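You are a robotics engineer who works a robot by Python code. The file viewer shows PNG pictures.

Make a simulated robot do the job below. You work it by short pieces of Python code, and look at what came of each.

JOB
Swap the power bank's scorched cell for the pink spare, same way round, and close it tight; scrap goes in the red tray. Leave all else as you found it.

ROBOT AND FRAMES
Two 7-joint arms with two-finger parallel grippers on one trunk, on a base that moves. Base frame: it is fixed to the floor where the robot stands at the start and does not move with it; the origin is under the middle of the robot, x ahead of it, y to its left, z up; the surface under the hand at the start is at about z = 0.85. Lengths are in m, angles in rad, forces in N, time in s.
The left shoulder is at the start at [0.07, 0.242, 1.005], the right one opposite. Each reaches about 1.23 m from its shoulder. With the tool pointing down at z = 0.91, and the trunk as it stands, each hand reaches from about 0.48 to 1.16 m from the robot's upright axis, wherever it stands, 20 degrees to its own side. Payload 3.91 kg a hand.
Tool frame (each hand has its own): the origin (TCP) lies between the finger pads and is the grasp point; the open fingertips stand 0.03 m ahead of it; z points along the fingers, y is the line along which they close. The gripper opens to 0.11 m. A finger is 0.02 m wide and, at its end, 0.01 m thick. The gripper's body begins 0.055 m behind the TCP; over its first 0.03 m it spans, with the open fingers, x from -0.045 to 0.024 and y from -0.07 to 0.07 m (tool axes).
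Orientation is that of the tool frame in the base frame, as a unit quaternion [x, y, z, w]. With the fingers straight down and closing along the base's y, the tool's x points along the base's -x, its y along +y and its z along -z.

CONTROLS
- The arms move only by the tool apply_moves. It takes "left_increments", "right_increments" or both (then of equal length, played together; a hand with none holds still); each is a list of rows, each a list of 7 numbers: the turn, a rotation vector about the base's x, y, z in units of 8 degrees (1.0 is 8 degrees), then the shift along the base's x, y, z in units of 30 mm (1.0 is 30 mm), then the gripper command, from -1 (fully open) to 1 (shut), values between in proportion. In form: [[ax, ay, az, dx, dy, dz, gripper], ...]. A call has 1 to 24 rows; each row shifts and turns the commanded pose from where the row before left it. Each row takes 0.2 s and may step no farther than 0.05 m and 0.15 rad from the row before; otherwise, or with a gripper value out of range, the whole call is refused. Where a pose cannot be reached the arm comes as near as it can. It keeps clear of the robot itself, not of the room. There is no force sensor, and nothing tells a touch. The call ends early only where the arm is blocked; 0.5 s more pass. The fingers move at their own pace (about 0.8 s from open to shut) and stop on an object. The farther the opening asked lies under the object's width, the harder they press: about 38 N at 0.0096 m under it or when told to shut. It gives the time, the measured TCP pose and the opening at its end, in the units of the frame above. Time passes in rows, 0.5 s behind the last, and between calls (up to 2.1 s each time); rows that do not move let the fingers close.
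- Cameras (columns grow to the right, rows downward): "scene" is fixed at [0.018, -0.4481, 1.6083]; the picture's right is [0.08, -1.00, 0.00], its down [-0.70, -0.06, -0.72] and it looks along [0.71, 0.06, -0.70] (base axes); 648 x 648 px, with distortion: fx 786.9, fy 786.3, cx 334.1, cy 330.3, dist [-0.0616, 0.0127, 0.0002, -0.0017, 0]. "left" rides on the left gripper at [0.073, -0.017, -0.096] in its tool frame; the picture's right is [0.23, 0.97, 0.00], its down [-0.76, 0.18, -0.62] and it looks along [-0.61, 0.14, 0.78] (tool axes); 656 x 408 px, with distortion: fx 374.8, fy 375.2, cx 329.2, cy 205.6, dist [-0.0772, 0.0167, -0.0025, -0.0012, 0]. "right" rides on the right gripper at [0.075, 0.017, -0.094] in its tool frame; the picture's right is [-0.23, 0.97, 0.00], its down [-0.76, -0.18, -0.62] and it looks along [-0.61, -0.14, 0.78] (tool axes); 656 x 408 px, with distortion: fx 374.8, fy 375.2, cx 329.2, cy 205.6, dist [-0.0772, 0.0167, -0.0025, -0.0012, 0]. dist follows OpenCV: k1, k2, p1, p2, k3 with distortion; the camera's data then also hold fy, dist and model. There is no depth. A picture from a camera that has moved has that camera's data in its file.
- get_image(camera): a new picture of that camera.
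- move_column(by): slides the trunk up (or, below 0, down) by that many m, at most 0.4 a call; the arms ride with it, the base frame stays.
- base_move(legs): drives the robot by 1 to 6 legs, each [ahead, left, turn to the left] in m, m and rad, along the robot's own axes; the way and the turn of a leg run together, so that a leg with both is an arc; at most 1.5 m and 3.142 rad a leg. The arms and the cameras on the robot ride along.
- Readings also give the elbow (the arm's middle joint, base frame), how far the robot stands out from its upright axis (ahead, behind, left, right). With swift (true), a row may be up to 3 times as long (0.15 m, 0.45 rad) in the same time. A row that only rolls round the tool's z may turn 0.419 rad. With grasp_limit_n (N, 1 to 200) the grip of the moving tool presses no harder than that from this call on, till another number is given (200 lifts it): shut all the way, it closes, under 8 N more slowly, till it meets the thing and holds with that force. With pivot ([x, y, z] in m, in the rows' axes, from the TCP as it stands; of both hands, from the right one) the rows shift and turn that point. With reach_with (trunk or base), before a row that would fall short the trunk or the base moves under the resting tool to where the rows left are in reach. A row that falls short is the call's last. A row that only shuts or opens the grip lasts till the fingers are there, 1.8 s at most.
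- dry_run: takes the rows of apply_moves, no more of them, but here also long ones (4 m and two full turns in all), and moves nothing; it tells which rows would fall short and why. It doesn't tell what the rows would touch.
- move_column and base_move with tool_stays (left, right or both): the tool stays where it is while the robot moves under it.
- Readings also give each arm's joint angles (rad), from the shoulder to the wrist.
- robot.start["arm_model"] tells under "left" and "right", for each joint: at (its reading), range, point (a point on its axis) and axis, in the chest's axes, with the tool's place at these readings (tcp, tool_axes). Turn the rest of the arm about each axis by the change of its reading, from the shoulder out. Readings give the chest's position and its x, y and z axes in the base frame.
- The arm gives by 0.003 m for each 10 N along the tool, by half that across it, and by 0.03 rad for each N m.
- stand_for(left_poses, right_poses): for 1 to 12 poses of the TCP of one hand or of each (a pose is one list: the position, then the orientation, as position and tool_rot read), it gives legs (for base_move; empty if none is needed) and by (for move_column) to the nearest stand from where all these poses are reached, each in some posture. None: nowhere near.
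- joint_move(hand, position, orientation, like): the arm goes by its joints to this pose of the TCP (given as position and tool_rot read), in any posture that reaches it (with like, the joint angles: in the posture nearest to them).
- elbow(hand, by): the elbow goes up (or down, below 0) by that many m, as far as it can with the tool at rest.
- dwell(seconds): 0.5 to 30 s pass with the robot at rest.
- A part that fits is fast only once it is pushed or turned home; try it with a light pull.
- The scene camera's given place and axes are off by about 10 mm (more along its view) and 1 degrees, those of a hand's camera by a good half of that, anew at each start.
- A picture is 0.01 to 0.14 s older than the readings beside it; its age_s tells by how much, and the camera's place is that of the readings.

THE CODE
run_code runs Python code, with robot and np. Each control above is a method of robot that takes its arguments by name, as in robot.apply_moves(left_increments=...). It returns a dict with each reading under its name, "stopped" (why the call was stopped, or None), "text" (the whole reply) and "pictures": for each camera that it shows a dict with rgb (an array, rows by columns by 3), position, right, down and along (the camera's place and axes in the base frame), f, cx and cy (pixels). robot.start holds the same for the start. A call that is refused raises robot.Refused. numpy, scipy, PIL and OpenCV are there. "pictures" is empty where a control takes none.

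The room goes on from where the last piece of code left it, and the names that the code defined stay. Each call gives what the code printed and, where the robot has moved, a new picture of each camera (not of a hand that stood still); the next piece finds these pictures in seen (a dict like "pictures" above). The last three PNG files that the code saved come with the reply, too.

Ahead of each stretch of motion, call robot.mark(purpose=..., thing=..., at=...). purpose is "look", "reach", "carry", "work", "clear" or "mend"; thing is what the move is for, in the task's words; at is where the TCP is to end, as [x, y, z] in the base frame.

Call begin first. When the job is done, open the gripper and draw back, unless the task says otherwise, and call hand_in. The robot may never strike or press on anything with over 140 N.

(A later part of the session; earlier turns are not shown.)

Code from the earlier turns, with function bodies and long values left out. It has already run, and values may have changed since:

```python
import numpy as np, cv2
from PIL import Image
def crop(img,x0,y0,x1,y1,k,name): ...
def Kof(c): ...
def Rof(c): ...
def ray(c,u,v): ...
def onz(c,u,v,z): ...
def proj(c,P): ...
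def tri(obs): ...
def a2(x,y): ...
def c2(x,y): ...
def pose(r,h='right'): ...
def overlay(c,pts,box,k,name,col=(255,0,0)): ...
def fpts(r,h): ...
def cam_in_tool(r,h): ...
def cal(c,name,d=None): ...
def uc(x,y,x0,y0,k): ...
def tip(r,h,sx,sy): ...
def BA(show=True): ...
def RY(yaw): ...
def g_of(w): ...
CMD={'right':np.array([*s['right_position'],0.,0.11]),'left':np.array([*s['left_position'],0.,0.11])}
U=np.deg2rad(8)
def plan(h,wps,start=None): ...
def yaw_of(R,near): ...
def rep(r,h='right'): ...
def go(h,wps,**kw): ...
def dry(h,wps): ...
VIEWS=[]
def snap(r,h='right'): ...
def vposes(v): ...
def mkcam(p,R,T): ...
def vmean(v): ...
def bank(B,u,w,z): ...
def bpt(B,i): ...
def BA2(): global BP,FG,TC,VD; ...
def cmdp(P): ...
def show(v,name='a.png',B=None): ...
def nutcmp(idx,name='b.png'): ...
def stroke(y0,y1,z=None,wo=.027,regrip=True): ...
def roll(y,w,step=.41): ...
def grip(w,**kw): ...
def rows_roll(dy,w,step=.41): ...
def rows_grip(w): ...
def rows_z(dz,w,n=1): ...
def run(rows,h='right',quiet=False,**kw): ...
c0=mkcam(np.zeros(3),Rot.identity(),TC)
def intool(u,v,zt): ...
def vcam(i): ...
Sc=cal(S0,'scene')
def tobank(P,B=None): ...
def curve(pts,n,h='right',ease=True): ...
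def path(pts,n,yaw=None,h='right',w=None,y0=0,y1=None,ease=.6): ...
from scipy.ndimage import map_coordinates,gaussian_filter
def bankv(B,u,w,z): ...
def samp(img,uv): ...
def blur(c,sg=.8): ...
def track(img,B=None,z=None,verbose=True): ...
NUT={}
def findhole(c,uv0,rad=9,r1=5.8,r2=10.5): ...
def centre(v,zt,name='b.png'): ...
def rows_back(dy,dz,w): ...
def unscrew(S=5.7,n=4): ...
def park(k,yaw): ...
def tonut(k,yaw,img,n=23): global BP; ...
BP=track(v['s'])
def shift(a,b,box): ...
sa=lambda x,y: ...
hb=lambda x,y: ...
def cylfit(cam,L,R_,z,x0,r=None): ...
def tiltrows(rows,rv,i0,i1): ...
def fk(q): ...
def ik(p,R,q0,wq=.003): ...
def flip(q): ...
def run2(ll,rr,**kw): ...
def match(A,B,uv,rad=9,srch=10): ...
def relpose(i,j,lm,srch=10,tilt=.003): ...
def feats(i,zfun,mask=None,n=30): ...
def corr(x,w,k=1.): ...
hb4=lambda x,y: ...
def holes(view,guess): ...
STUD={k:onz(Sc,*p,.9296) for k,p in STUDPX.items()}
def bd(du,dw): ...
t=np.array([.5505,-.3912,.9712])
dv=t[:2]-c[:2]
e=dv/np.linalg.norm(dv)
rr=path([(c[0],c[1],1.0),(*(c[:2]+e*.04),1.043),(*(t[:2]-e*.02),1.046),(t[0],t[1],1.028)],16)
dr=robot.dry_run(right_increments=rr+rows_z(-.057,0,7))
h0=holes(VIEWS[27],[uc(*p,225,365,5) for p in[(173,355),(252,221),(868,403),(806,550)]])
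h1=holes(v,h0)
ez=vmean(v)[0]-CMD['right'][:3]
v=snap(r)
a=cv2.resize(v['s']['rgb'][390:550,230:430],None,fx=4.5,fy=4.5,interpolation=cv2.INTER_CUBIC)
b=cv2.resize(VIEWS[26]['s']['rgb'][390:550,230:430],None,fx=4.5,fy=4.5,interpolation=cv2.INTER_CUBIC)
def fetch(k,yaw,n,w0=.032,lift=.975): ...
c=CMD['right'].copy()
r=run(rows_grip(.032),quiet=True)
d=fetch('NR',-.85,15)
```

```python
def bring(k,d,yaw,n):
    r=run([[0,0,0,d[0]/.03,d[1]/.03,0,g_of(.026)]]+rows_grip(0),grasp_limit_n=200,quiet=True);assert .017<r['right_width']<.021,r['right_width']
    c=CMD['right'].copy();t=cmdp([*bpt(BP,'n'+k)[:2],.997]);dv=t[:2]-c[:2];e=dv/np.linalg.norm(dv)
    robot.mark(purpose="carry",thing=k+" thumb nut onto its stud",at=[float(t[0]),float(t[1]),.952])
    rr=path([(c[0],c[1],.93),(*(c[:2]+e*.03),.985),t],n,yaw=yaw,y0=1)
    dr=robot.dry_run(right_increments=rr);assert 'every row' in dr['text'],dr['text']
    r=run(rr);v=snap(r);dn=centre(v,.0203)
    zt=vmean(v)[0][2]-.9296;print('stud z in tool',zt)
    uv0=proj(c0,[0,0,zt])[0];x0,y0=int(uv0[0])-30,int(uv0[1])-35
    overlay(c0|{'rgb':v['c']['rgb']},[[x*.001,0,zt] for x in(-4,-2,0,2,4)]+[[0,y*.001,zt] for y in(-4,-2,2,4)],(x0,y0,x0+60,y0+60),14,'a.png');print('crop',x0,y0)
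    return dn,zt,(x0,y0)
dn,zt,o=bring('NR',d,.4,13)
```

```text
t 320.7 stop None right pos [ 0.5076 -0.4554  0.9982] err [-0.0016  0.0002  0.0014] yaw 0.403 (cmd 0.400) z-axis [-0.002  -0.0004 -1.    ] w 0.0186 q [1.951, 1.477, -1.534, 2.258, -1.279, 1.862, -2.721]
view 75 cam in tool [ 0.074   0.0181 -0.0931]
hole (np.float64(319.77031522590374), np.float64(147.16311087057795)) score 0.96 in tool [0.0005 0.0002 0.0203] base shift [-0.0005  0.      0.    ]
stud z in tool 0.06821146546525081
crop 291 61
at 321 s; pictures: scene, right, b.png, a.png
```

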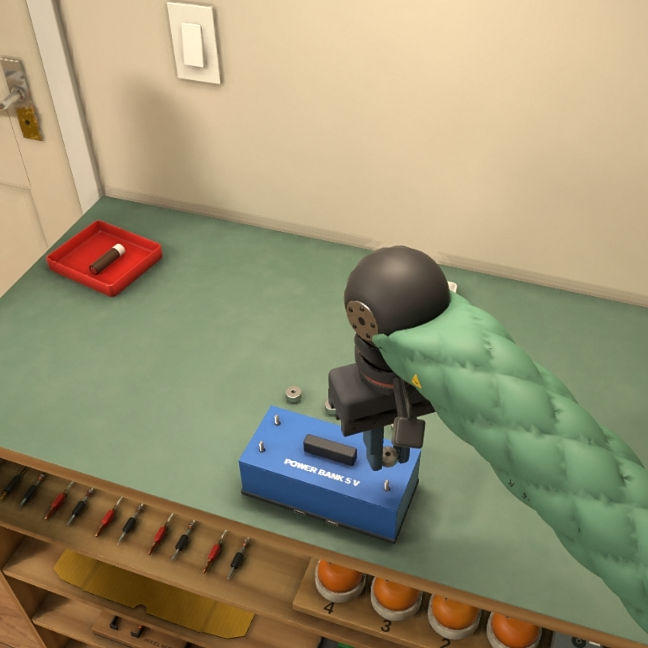

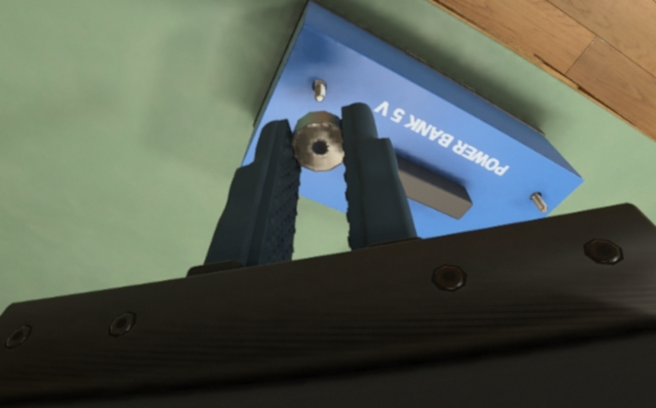

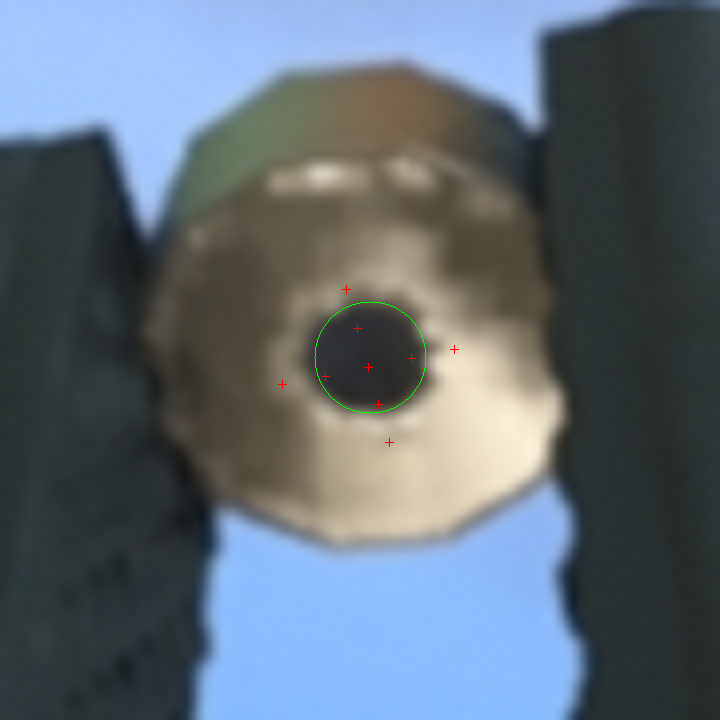

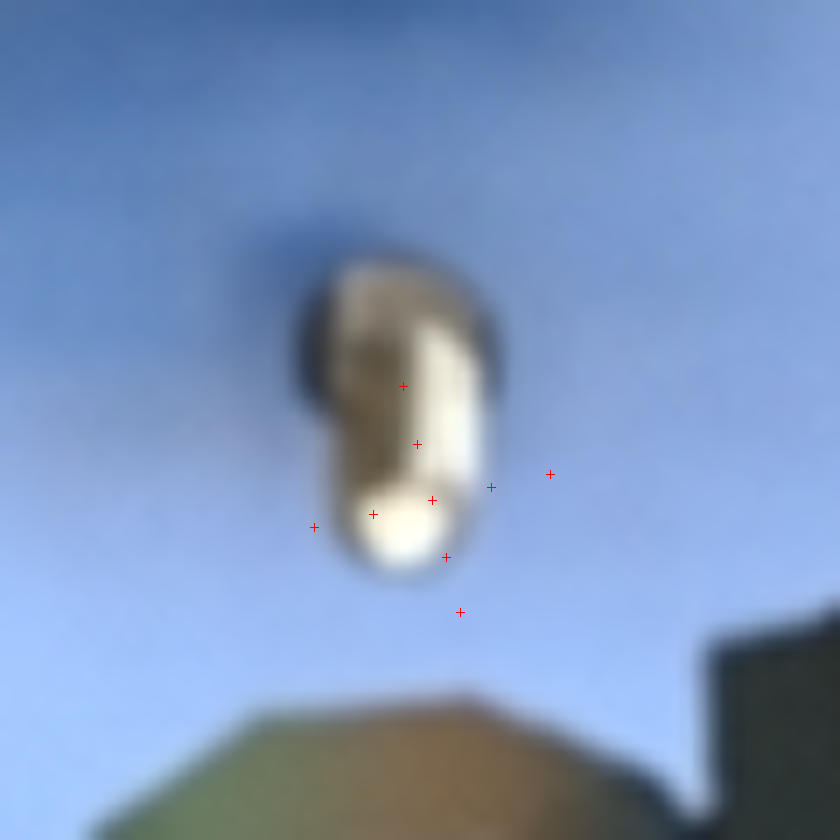

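```python
def onstud(px,dn,zt,o):
    q=intool(*uc(*px,*o,14),zt);d=RY(CMD['right'][3]).apply([q[0],q[1],0])-dn;print('stud',q,'shift',d)
    c=CMD['right'].copy();t=c[:3]+d
    rr=path([(t[0],t[1],.978),(t[0],t[1],.966)],5)+rows_z(-.009,0,4)
    r=run(rr);v=snap(r);ez=vmean(v)[0]-CMD['right'][:3];print(ez);centre(v,.0203);return ez
ez=onstud((403,527),dn,zt,o)
```

```text
stud [-0.0007 -0.0011  0.0682] shift [ 0.0016 -0.0008  0.    ]
t 322.6 stop None right pos [ 0.5104 -0.4558  0.9635] err [-0.0004  0.0006  0.0065] yaw 0.403 (cmd 0.400) z-axis [ 0.0039  0.0008 -1.    ] w 0.0186 q [1.895, 1.497, -1.553, 2.278, -1.335, 1.808, -2.737]
view 76 cam in tool [ 0.0741  0.016  -0.0925]
[0.0001 0.0003 0.0056]
hole (np.float64(319.77031522590374), np.float64(147.16311087057795)) score 0.78 in tool [0.0005 0.0002 0.0203] base shift [-0.0005  0.      0.    ]
at 323 s; pictures: scene, right, b.png
```

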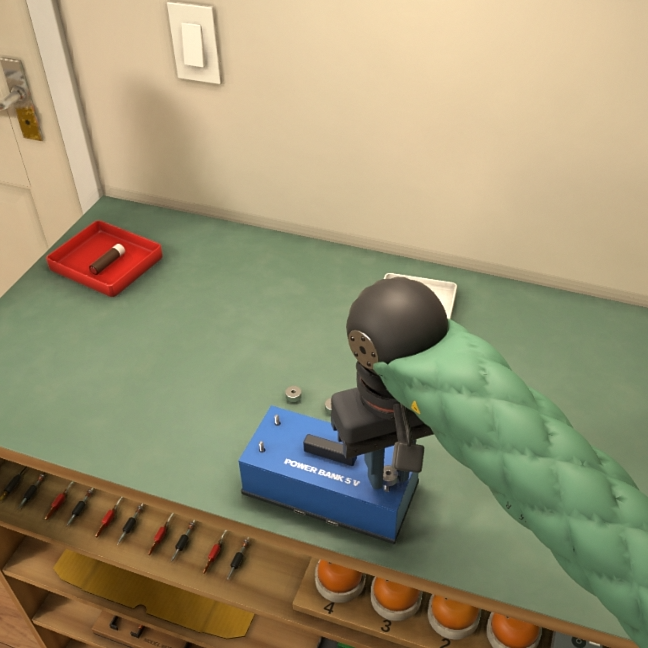

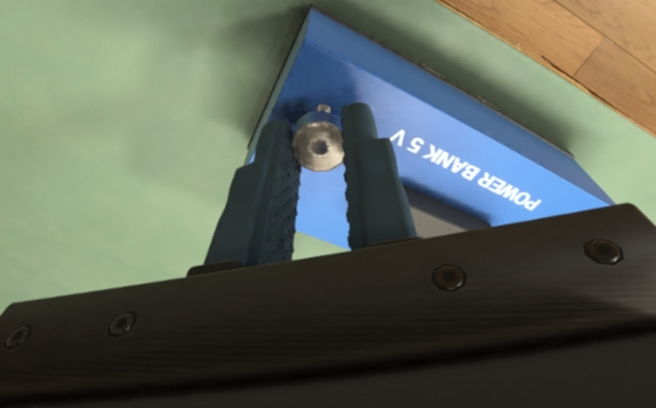

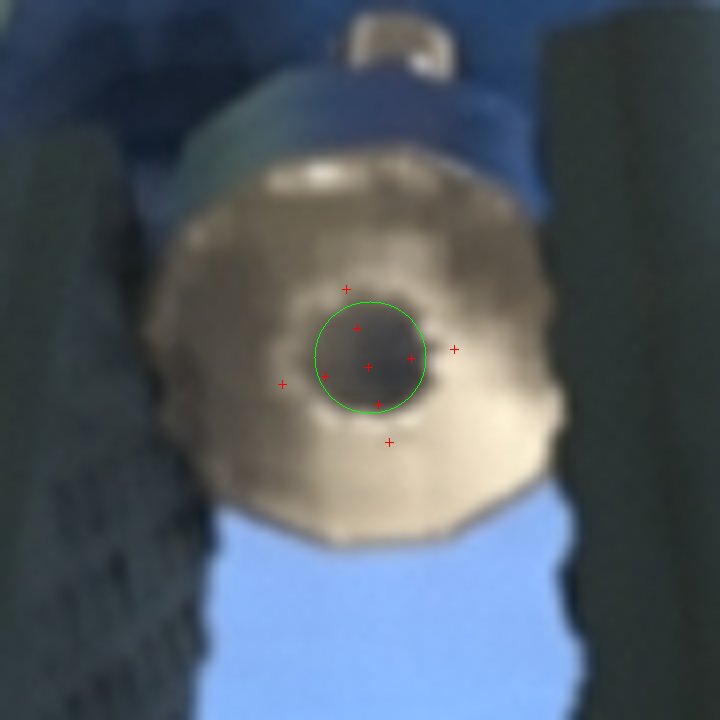

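```python
def studview(v,name='a.png',off=(0,0)):
    zt=vmean(v)[0][2]-BP['zc'];a=np.linspace(0,2*np.pi,16,endpoint=False)
    pts=[[off[0]+.0025*np.cos(t),off[1]+.0025*np.sin(t),zt] for t in a]+[[off[0],off[1],zt]]
    uv0=proj(c0,[0,0,zt])[0];x0,y0=int(uv0[0])-25,int(uv0[1])-25
    overlay(c0|{'rgb':v['c']['rgb']},pts,(x0,y0,x0+50,y0+50),16,name);print('crop',x0,y0,'zt',zt);return zt,(x0,y0)
zt,o=studview(VIEWS[76])
H=vcam(76)
overlay(H,[bpt(BP,'c'+a+b) for a in 'NF' for b in'LR'],(230,0,420,190),6,'b.png');
crop(VIEWS[76]['s']['rgb'],360,450,420,510,14,'c.png')
```

```text
crop 295 92 zt 0.04599549054355079
at 323 s; pictures: a.png, b.png, c.png
```

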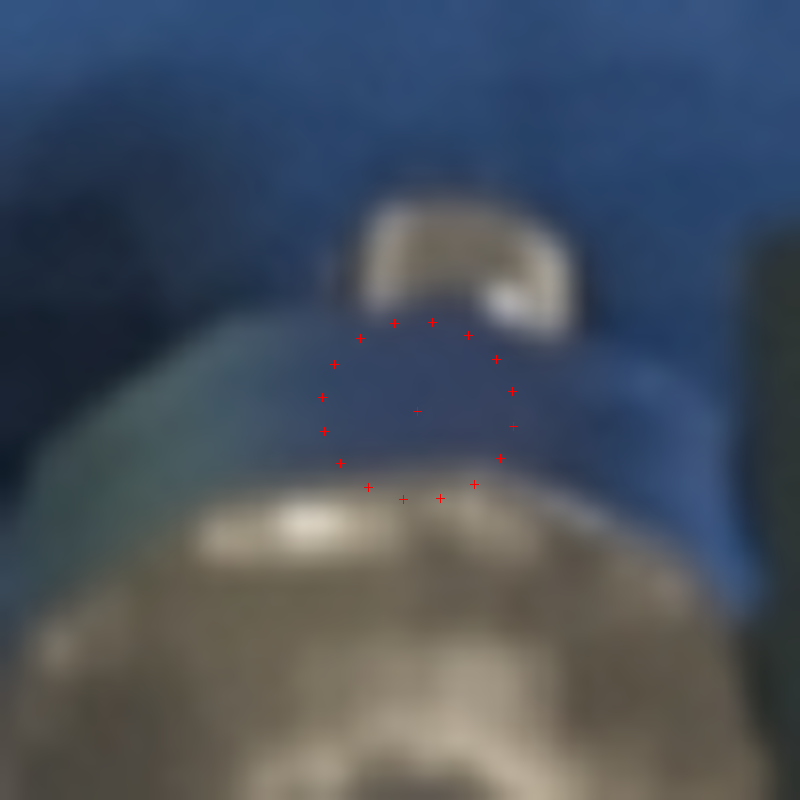

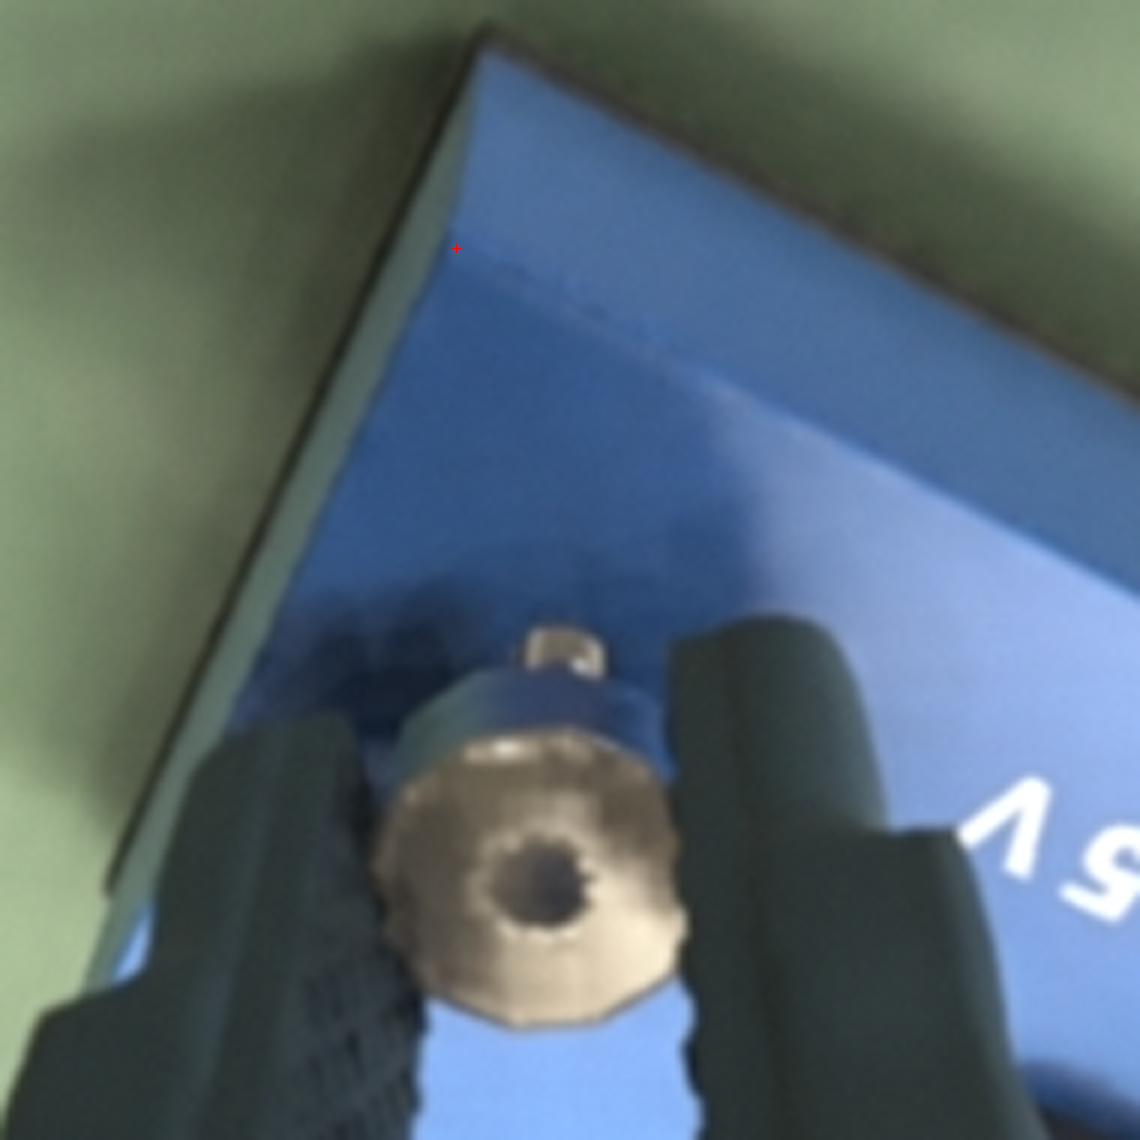

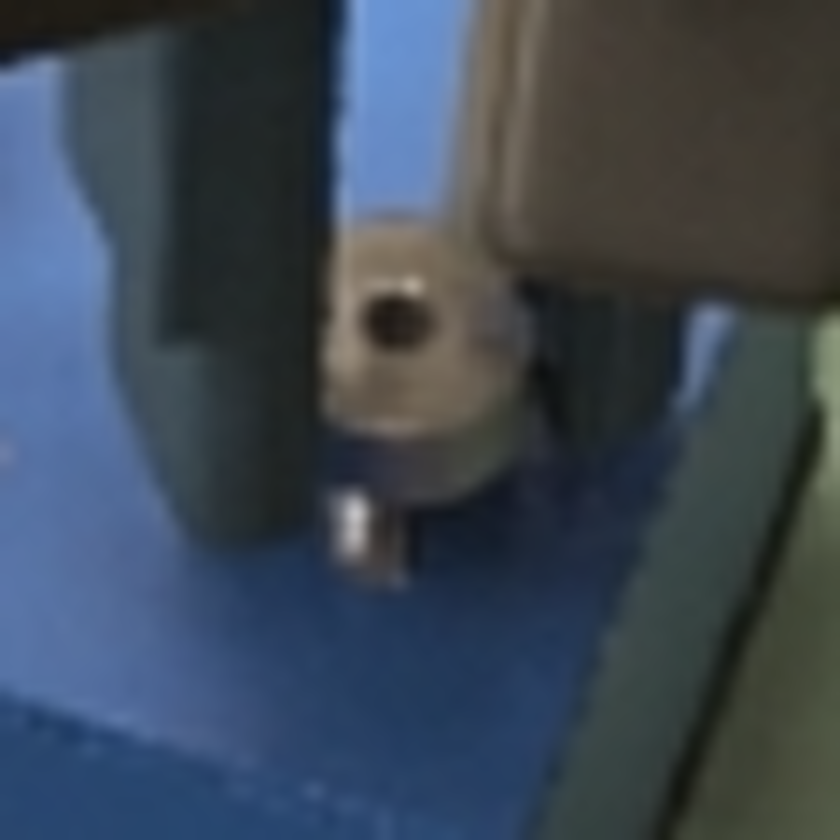

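```python
robot.mark(purpose="mend",thing="near right thumb nut onto its stud",at=[.509,-.455,.952])
d=RY(.4).apply([.0013,.0014,0]);print(d)
r=run(rows_z(.0085,0,2)+[[0,0,0,d[0]/.03,d[1]/.03,0,1],[0,0,0,0,0,-.001/.03,1],[0,0,0,0,0,0,1]]);v=snap(r);print(vmean(v)[0]-CMD['right'][:3])
def studview(v,name='a.png',off=(0,0)):
    zt=vmean(v)[0][2]-BP['zc'];a=np.linspace(0,2*np.pi,16,endpoint=False)
    pts=[[off[0]+.0035*np.cos(t),off[1]+.0035*np.sin(t),zt] for t in a]+[[off[0],off[1],zt]]
    uv0=proj(c0,[0,0,zt])[0];x0,y0=int(uv0[0])-25,int(uv0[1])-25
    im=np.clip((v['c']['rgb']/255.)**.7*255,0,255).astype(np.uint8)
    overlay(c0|{'rgb':im},pts,(x0,y0,x0+50,y0+50),16,name);print('crop',x0,y0,'zt',zt);return zt,(x0,y0)
zt,o=studview(v,off=(.0005,.0002));crop(v['s']['rgb'],360,450,420,510,14,'c.png')
```

```text
[-0.0017  0.0008  0.    ]
t 323.8 stop None right pos [ 0.5082 -0.4556  0.9673] err [-0.0008  0.0001  0.0028] yaw 0.403 (cmd 0.400) z-axis [ 0.0004 -0.002  -1.    ] w 0.0186 q [1.897, 1.496, -1.545, 2.279, -1.326, 1.817, -2.73]
view 77 cam in tool [ 0.0738  0.0173 -0.0924]
[-0.0003  0.0004  0.002 ]
crop 295 88 zt 0.04987150872379509
at 324 s; pictures: scene, right, a.png, c.png
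```

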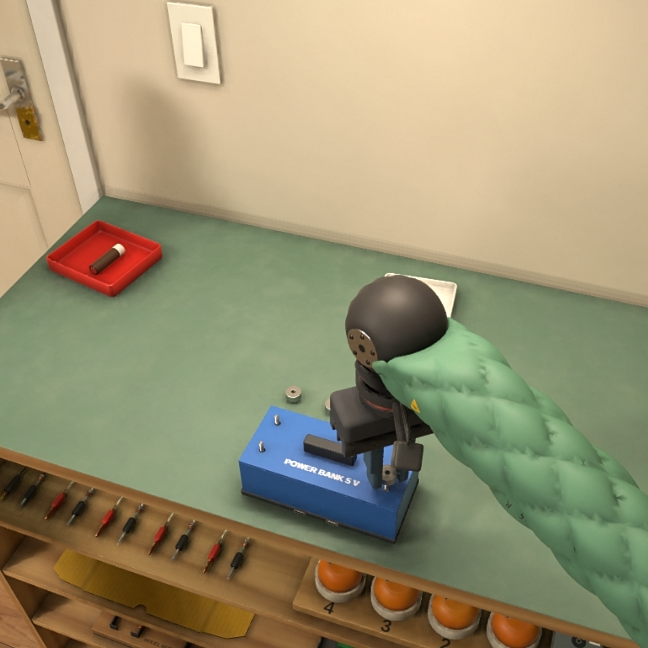

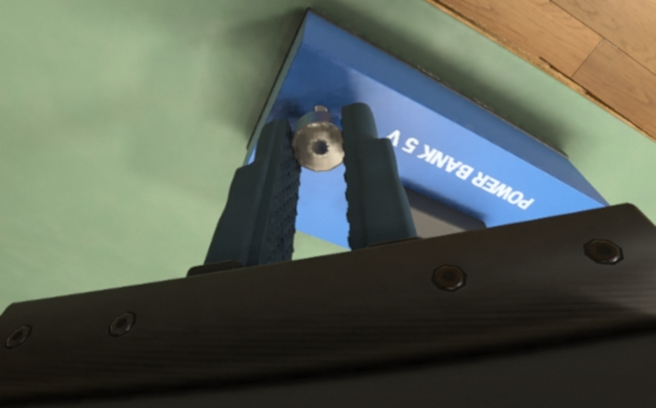

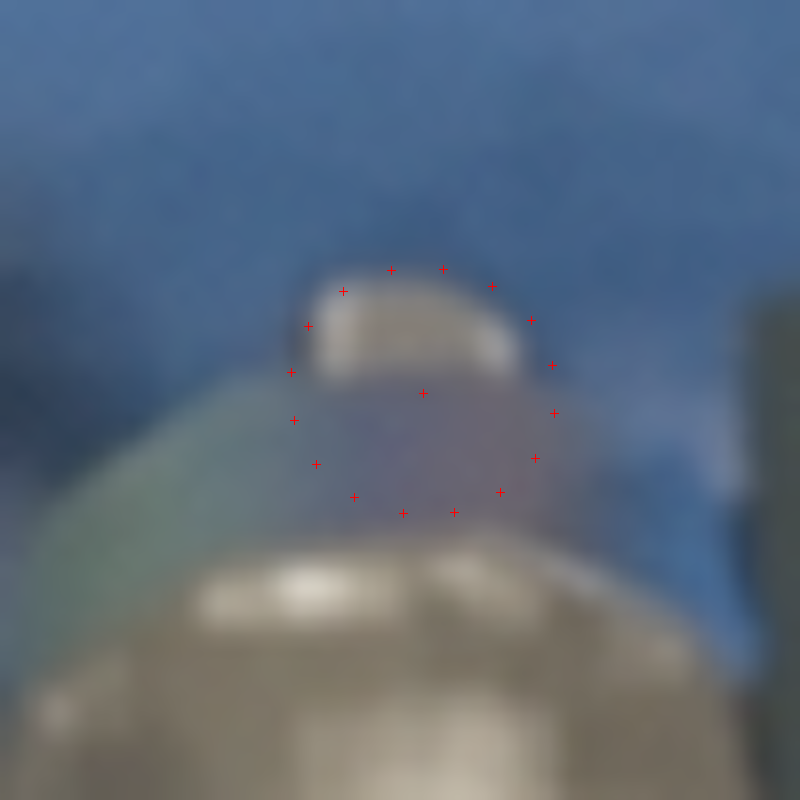

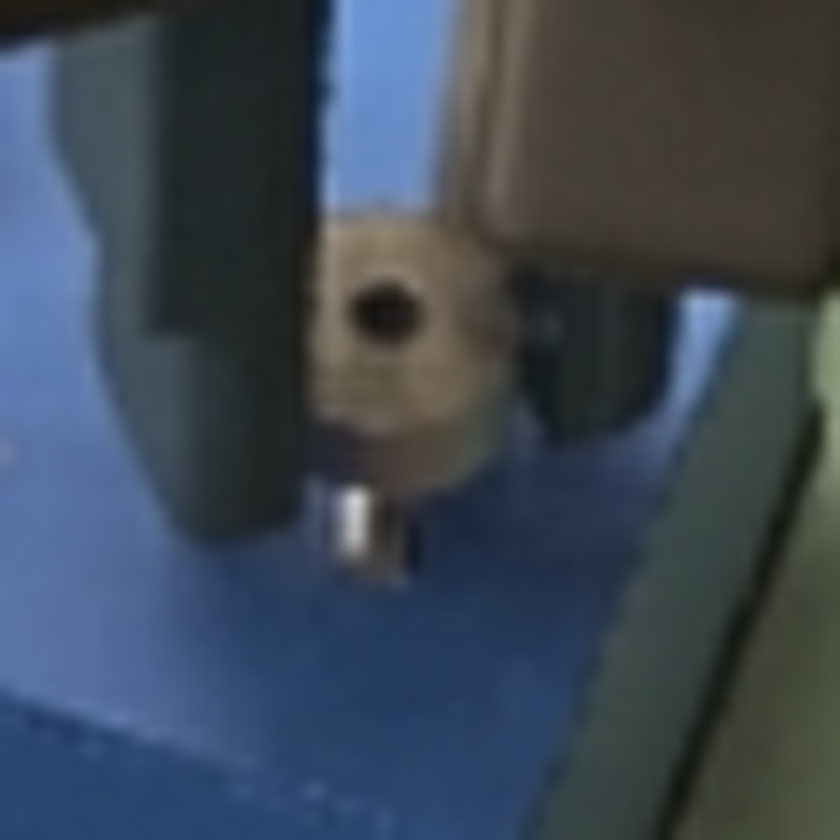

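```python
r=run(rows_z(-.006,0,4));v=snap(r);ez=vmean(v)[0]-CMD['right'][:3];print(ez)
if ez[2]<.0028:
    r=run(rows_z(-.007,0,3));v=snap(r);ez=vmean(v)[0]-CMD['right'][:3];print(ez)
centre(v,.0203);nutcmp((11,12,len(VIEWS)-1),'a.png')
```

```text
t 324.8 stop None right pos [ 0.5091 -0.4554  0.9601] err [0.0001 0.0003 0.0016] yaw 0.403 (cmd 0.400) z-axis [ 0.0004 -0.002  -1.    ] w 0.0186 q [1.887, 1.497, -1.548, 2.283, -1.335, 1.808, -2.733]
view 78 cam in tool [ 0.0752  0.0179 -0.0932]
[-0.0003  0.0007  0.0011]
t 325.8 stop None right pos [ 0.5087 -0.4549  0.9532] err [-0.0003  0.0008  0.0017] yaw 0.403 (cmd 0.400) z-axis [ 0.0004 -0.002  -1.    ] w 0.0186 q [1.876, 1.501, -1.552, 2.288, -1.346, 1.796, -2.733]
view 79 cam in tool [ 0.0751  0.0171 -0.0923]
[-0.0005  0.0008  0.0008]
hole (np.float64(319.52031522590374), np.float64(146.91311087057795)) score 0.69 in tool [0.0006 0.0001 0.0203] base shift [-0.0006 -0.0001  0.    ]
at 326 s; pictures: scene, right, b.png, a.png
```

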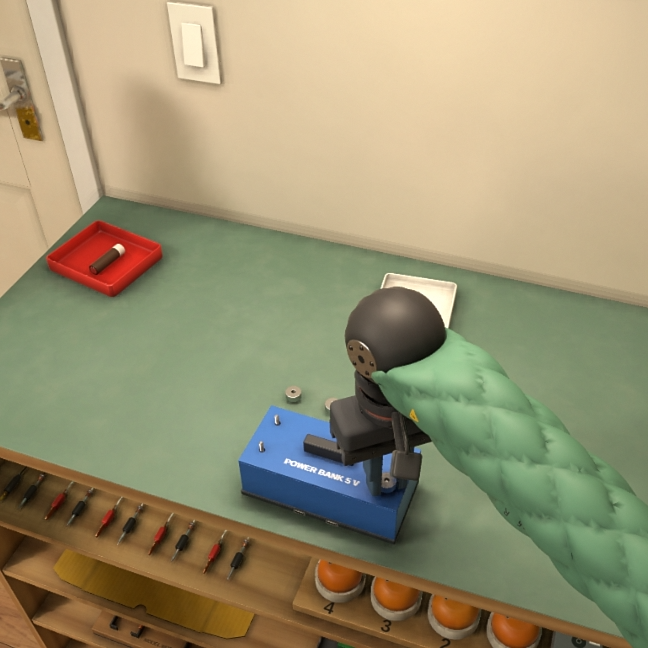

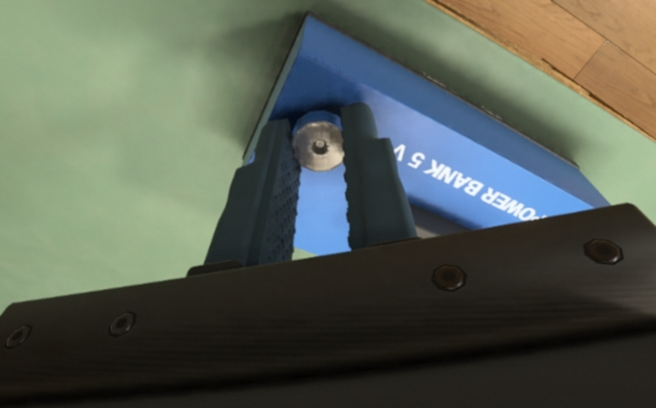

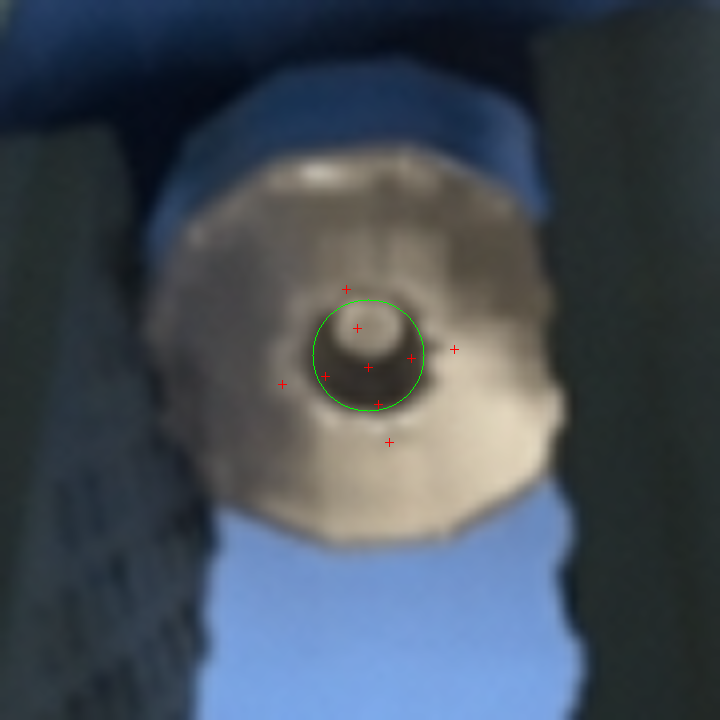

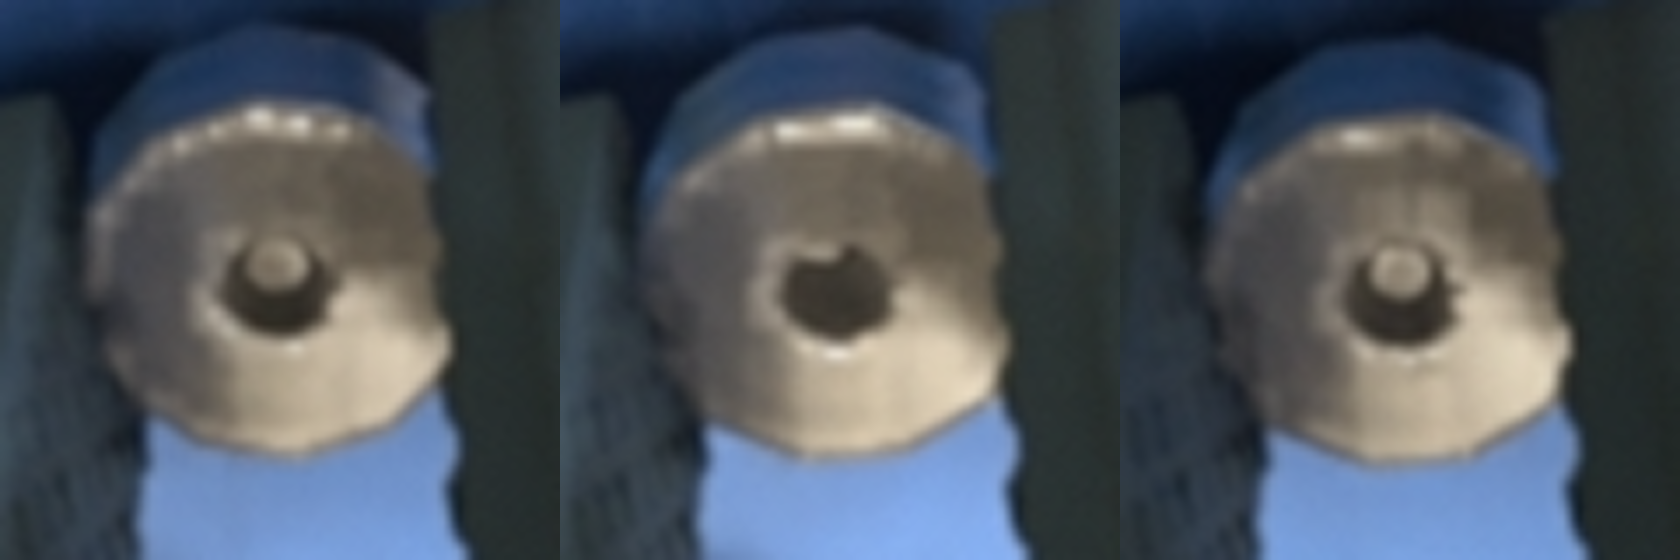

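```python
robot.mark(purpose="work",thing="screw on near right thumb nut",at=[float(CMD['right'][0]),float(CMD['right'][1]),.9495])
rr=rows_z(-.0015,0)+rows_roll(-5.5,0)
dr=robot.dry_run(right_increments=rr);assert 'every row' in dr['text'],dr['text']
r=run(rr);v=snap(r);print(vmean(v)[0]-CMD['right'][:3])
def rec(idx,name='a.png',k=16):
    ims=[]
    for i in idx:
        I=VIEWS[i]['c']['rgb'][130:166,302:338].astype(float);I=np.clip((I-I.min())/(np.percentile(I,97)-I.min()),0,1)*255
        ims.append(cv2.resize(I.astype(np.uint8),None,fx=k*.6,fy=k*.6,interpolation=cv2.INTER_CUBIC))
    Image.fromarray(np.hstack(ims)).save(name)
rec((4,6,8,11,len(VIEWS)-1))
def base_turn(a,b,boxes=((236,440,300,512),(240,402,290,440))):
    return [shift(a,b,bx)[0].round(2) for bx in boxes]
print(base_turn(VIEWS[79]['s'],v['s']))
```

```text
t 329.3 stop None right pos [ 0.5096 -0.4544  0.951 ] err [0.0006 0.0013 0.001 ] yaw -5.099 (cmd -5.100) z-axis [ 0.0022 -0.0033 -1.    ] w 0.0186 q [1.852, 1.504, -1.536, 2.292, -1.356, 1.789, 2.768]
view 80 cam in tool [ 0.0761  0.0176 -0.0946]
[-0.      0.0009  0.0013]
[array([ 0.01, -0.01], dtype=float32), array([-0., -0.], dtype=float32)]
at 329 s; pictures: scene, right, a.png
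```

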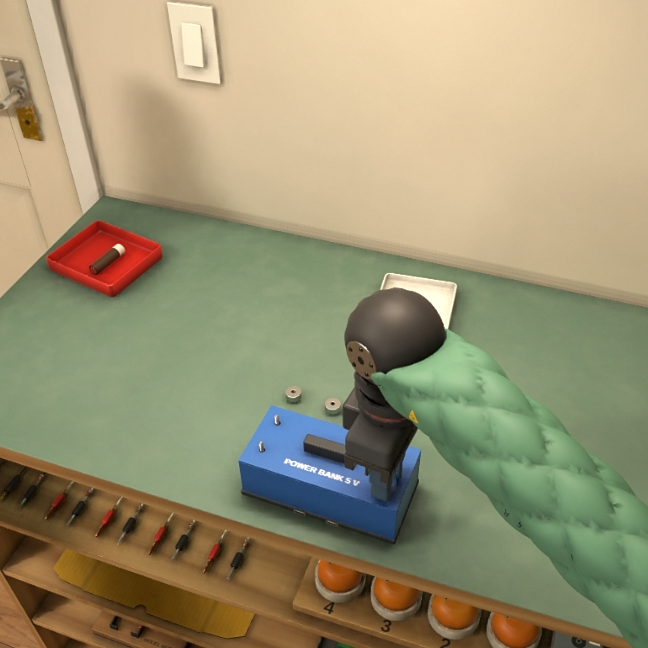

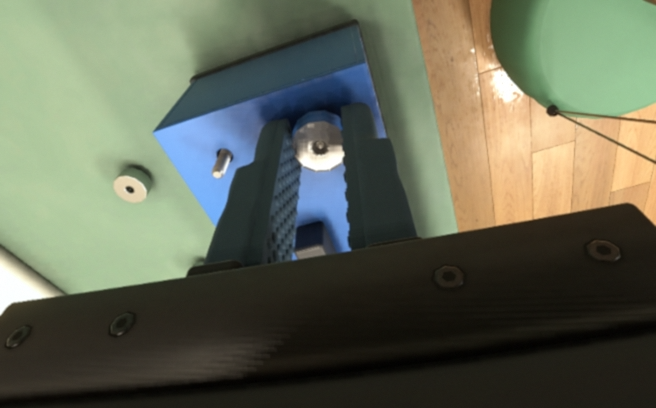

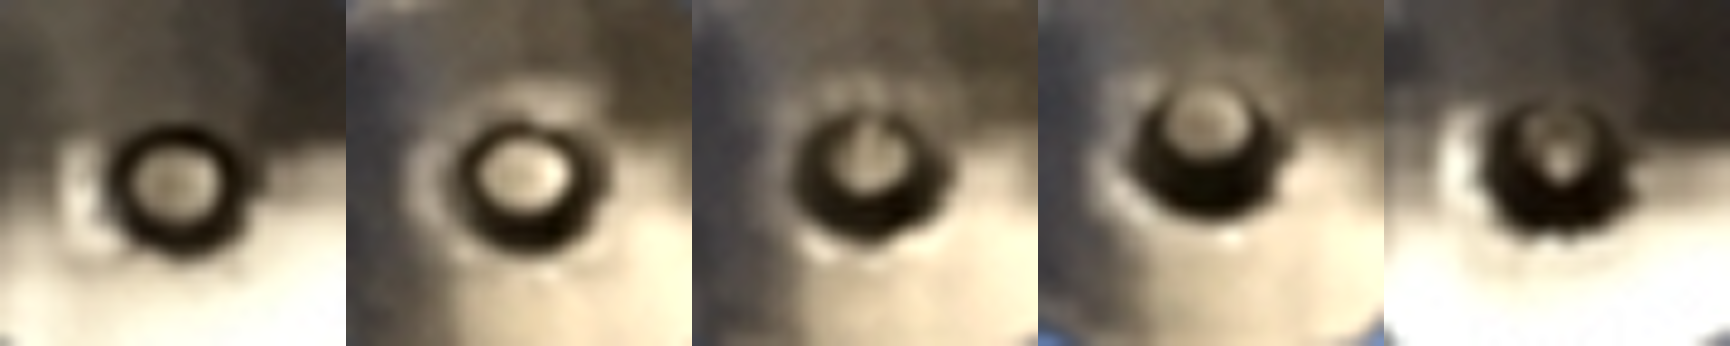

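```python
def screw_stroke(S=5.5,turn=None,F=200):
    r=run(rows_grip(.027)+rows_back(S,.0004,.027),quiet=True)
    r=run(rows_grip(0)+rows_back(-(turn or S),-.0008,0),grasp_limit_n=F);return snap(r)
va=screw_stroke();ia=len(VIEWS)-1
vb=screw_stroke();ib=len(VIEWS)-1
rec((4,80,ia,ib));print(base_turn(VIEWS[79]['s'],vb['s']))
```

```text
t 337.6 stop None right pos [ 0.5088 -0.456   0.9495] err [-0.0002 -0.0003 -0.0001] yaw -5.099 (cmd -5.100) z-axis [ 0.0017  0.0011 -1.    ] w 0.0186 q [1.817, 1.506, -1.506, 2.293, -1.358, 1.785, 2.766]
view 81 cam in tool [ 0.0738  0.0171 -0.0947]
t 345.8 stop None right pos [ 0.5088 -0.4553  0.9501] err [-0.0002  0.0004  0.0009] yaw -5.097 (cmd -5.100) z-axis [ 0.0017  0.0011 -1.    ] w 0.0185 q [1.634, 1.506, -1.323, 2.293, -1.367, 1.792, 2.766]
view 82 cam in tool [ 0.0746  0.0167 -0.0942]
[array([0.18, 0.07], dtype=float32), array([0.11, 0.05], dtype=float32)]
at 346 s; pictures: scene, a.png
```

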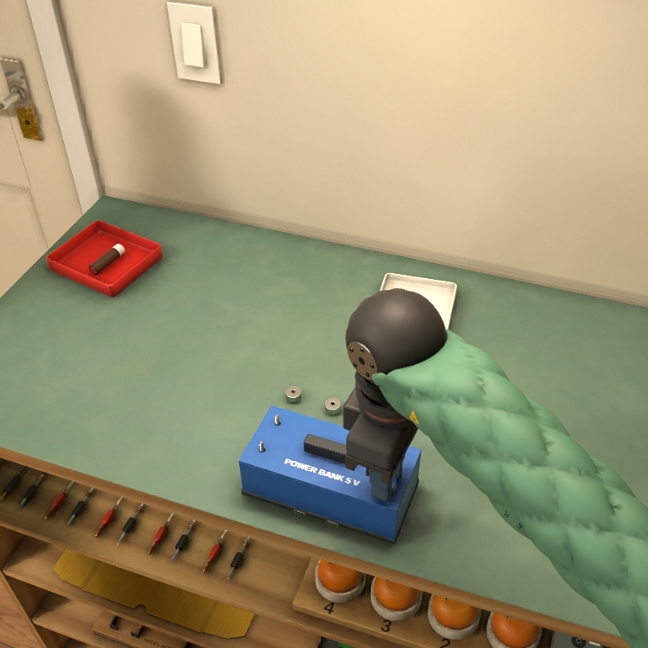

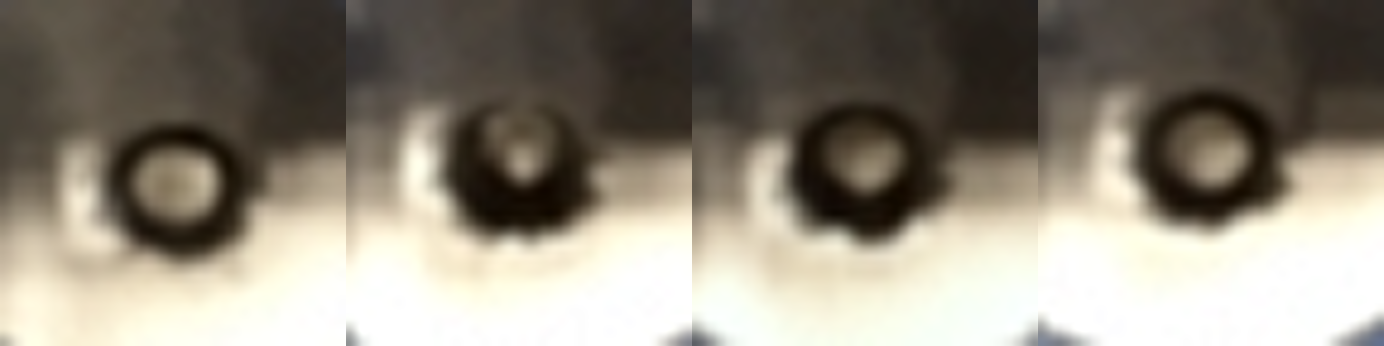

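```python
def nutphase(v,zt=.0203):
    uv,_=findhole(v['c'],(319.5,147.5),4);q=intool(*uv,zt);I=gaussian_filter(v['c']['rgb'].astype(float),(.5,.5,0));Bn=(I[...,2]-I[...,0])/(I.sum(2)+30)
    th=np.deg2rad(np.r_[np.arange(-48,49,2),np.arange(135,226,2)]);rs=np.arange(.0085,.0122,.00005);R_=[]
    for t in th:
        p=proj(c0,np.c_[q[0]+rs*np.cos(t),q[1]+rs*np.sin(t),zt+0*rs]);g=np.gradient(gaussian_filter(map_coordinates(Bn,[p[:,1],p[:,0]],order=1),3));R_.append(rs[g.argmax()])
    R_=np.array(R_);best=None
    for ph in np.deg2rad(np.arange(0,30,.5)):
        m=.01/np.cos((th-ph+np.pi/12)%(np.pi/6)-np.pi/12);up=(th<2)*1.
        A=np.c_[up,1-up,np.sin(th)*up,np.sin(th)*(1-up),np.cos(th)*up,np.cos(th)*(1-up)];e=R_-m;e=e-A@np.linalg.lstsq(A,e,rcond=None)[0];sc=np.abs(e).mean()
        if best is None or sc<best[0]: best=(sc,ph)
    return round(float(np.rad2deg(best[1])),1),round(best[0]*1e3,3)
print([nutphase(VIEWS[i]) for i in(4,5,6,79,80,81,82)])
r=run(rows_grip(.027)+rows_back(5.5,.0004,.027),quiet=True)
r=run(rows_grip(0),grasp_limit_n=8);v=snap(r);I0=len(VIEWS)-1;print(nutphase(v))
for dy in(1.7,.4,.4,.4):
    r=run(rows_roll(-dy,0));v=snap(r);bt=base_turn(VIEWS[I0]['s'],v['s']);print('turned',round(.4-CMD['right'][3],2),nutphase(v),bt)
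    if np.abs(bt).max()>1: break
nutcmp(range(I0,len(VIEWS))[-3:],'a.png');rec(range(I0,len(VIEWS)),'b.png')
```

```text
[(20.5, np.float64(0.065)), (20.0, np.float64(0.17)), (22.0, np.float64(0.071)), (9.5, np.float64(0.064)), (7.5, np.float64(0.047)), (21.5, np.float64(0.049)), (8.5, np.float64(0.051))]
t 350.4 stop None right pos [ 0.5086 -0.4557  0.9499] err [-0.0004 -0.      0.0003] yaw 0.405 (cmd 0.400) z-axis [-0.0039 -0.0008 -1.    ] w 0.0191 q [1.59, 1.503, -1.278, 2.292, -1.365, 1.803, -2.731]
view 83 cam in tool [ 0.0736  0.0176 -0.0944]
(22.5, np.float64(0.076))
t 351.8 stop None right pos [ 0.5087 -0.4555  0.9497] err [-0.0003  0.0002  0.0001] yaw -1.297 (cmd -1.300) z-axis [-0.0044  0.0008 -1.    ] w 0.019 q [1.662, 1.504, -1.349, 2.292, -1.361, 1.796, -1.033]
view 84 cam in tool [ 0.0748  0.0166 -0.0954]
turned 1.7 (23.0, np.float64(0.05)) [array([-0.01,  0.17], dtype=float32), array([ 0.  , -0.09], dtype=float32)]
t 352.5 stop None right pos [ 0.5088 -0.4556  0.9496] err [-0.0002  0.0001  0.    ] yaw -1.702 (cmd -1.700) z-axis [-0.0025  0.0058 -1.    ] w 0.019 q [1.644, 1.506, -1.332, 2.29, -1.36, 1.794, -0.63]
view 85 cam in tool [ 0.0735  0.0182 -0.095 ]
turned 2.1 (22.0, np.float64(0.088)) [array([-0.03,  0.12], dtype=float32), array([-0.02, -0.02], dtype=float32)]
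t 353.1 stop None right pos [ 0.5089 -0.4555  0.9496] err [-0.0001  0.0002  0.    ] yaw -2.101 (cmd -2.100) z-axis [-0.0045 -0.0003 -1.    ] w 0.0194 q [1.628, 1.504, -1.316, 2.292, -1.363, 1.799, -0.23]
view 86 cam in tool [ 0.0743  0.0177 -0.0946]
turned 2.5 (18.5, np.float64(0.103)) [array([0.06, 0.18], dtype=float32), array([-0.  , -0.03], dtype=float32)]
t 353.8 stop None right pos [ 0.5089 -0.4557  0.9497] err [-0.0001 -0.      0.0001] yaw -2.494 (cmd -2.500) z-axis [-0.0051  0.0025 -1.    ] w 0.02 q [1.613, 1.504, -1.3, 2.29, -1.36, 1.799, 0.162]
view 87 cam in tool [ 0.0738  0.018  -0.0947]
turned 2.9 (11.0, np.float64(0.156)) [array([0.01, 0.16], dtype=float32), array([ 0.01, -0.02], dtype=float32)]
at 354 s; pictures: scene, right, a.png, b.png
```

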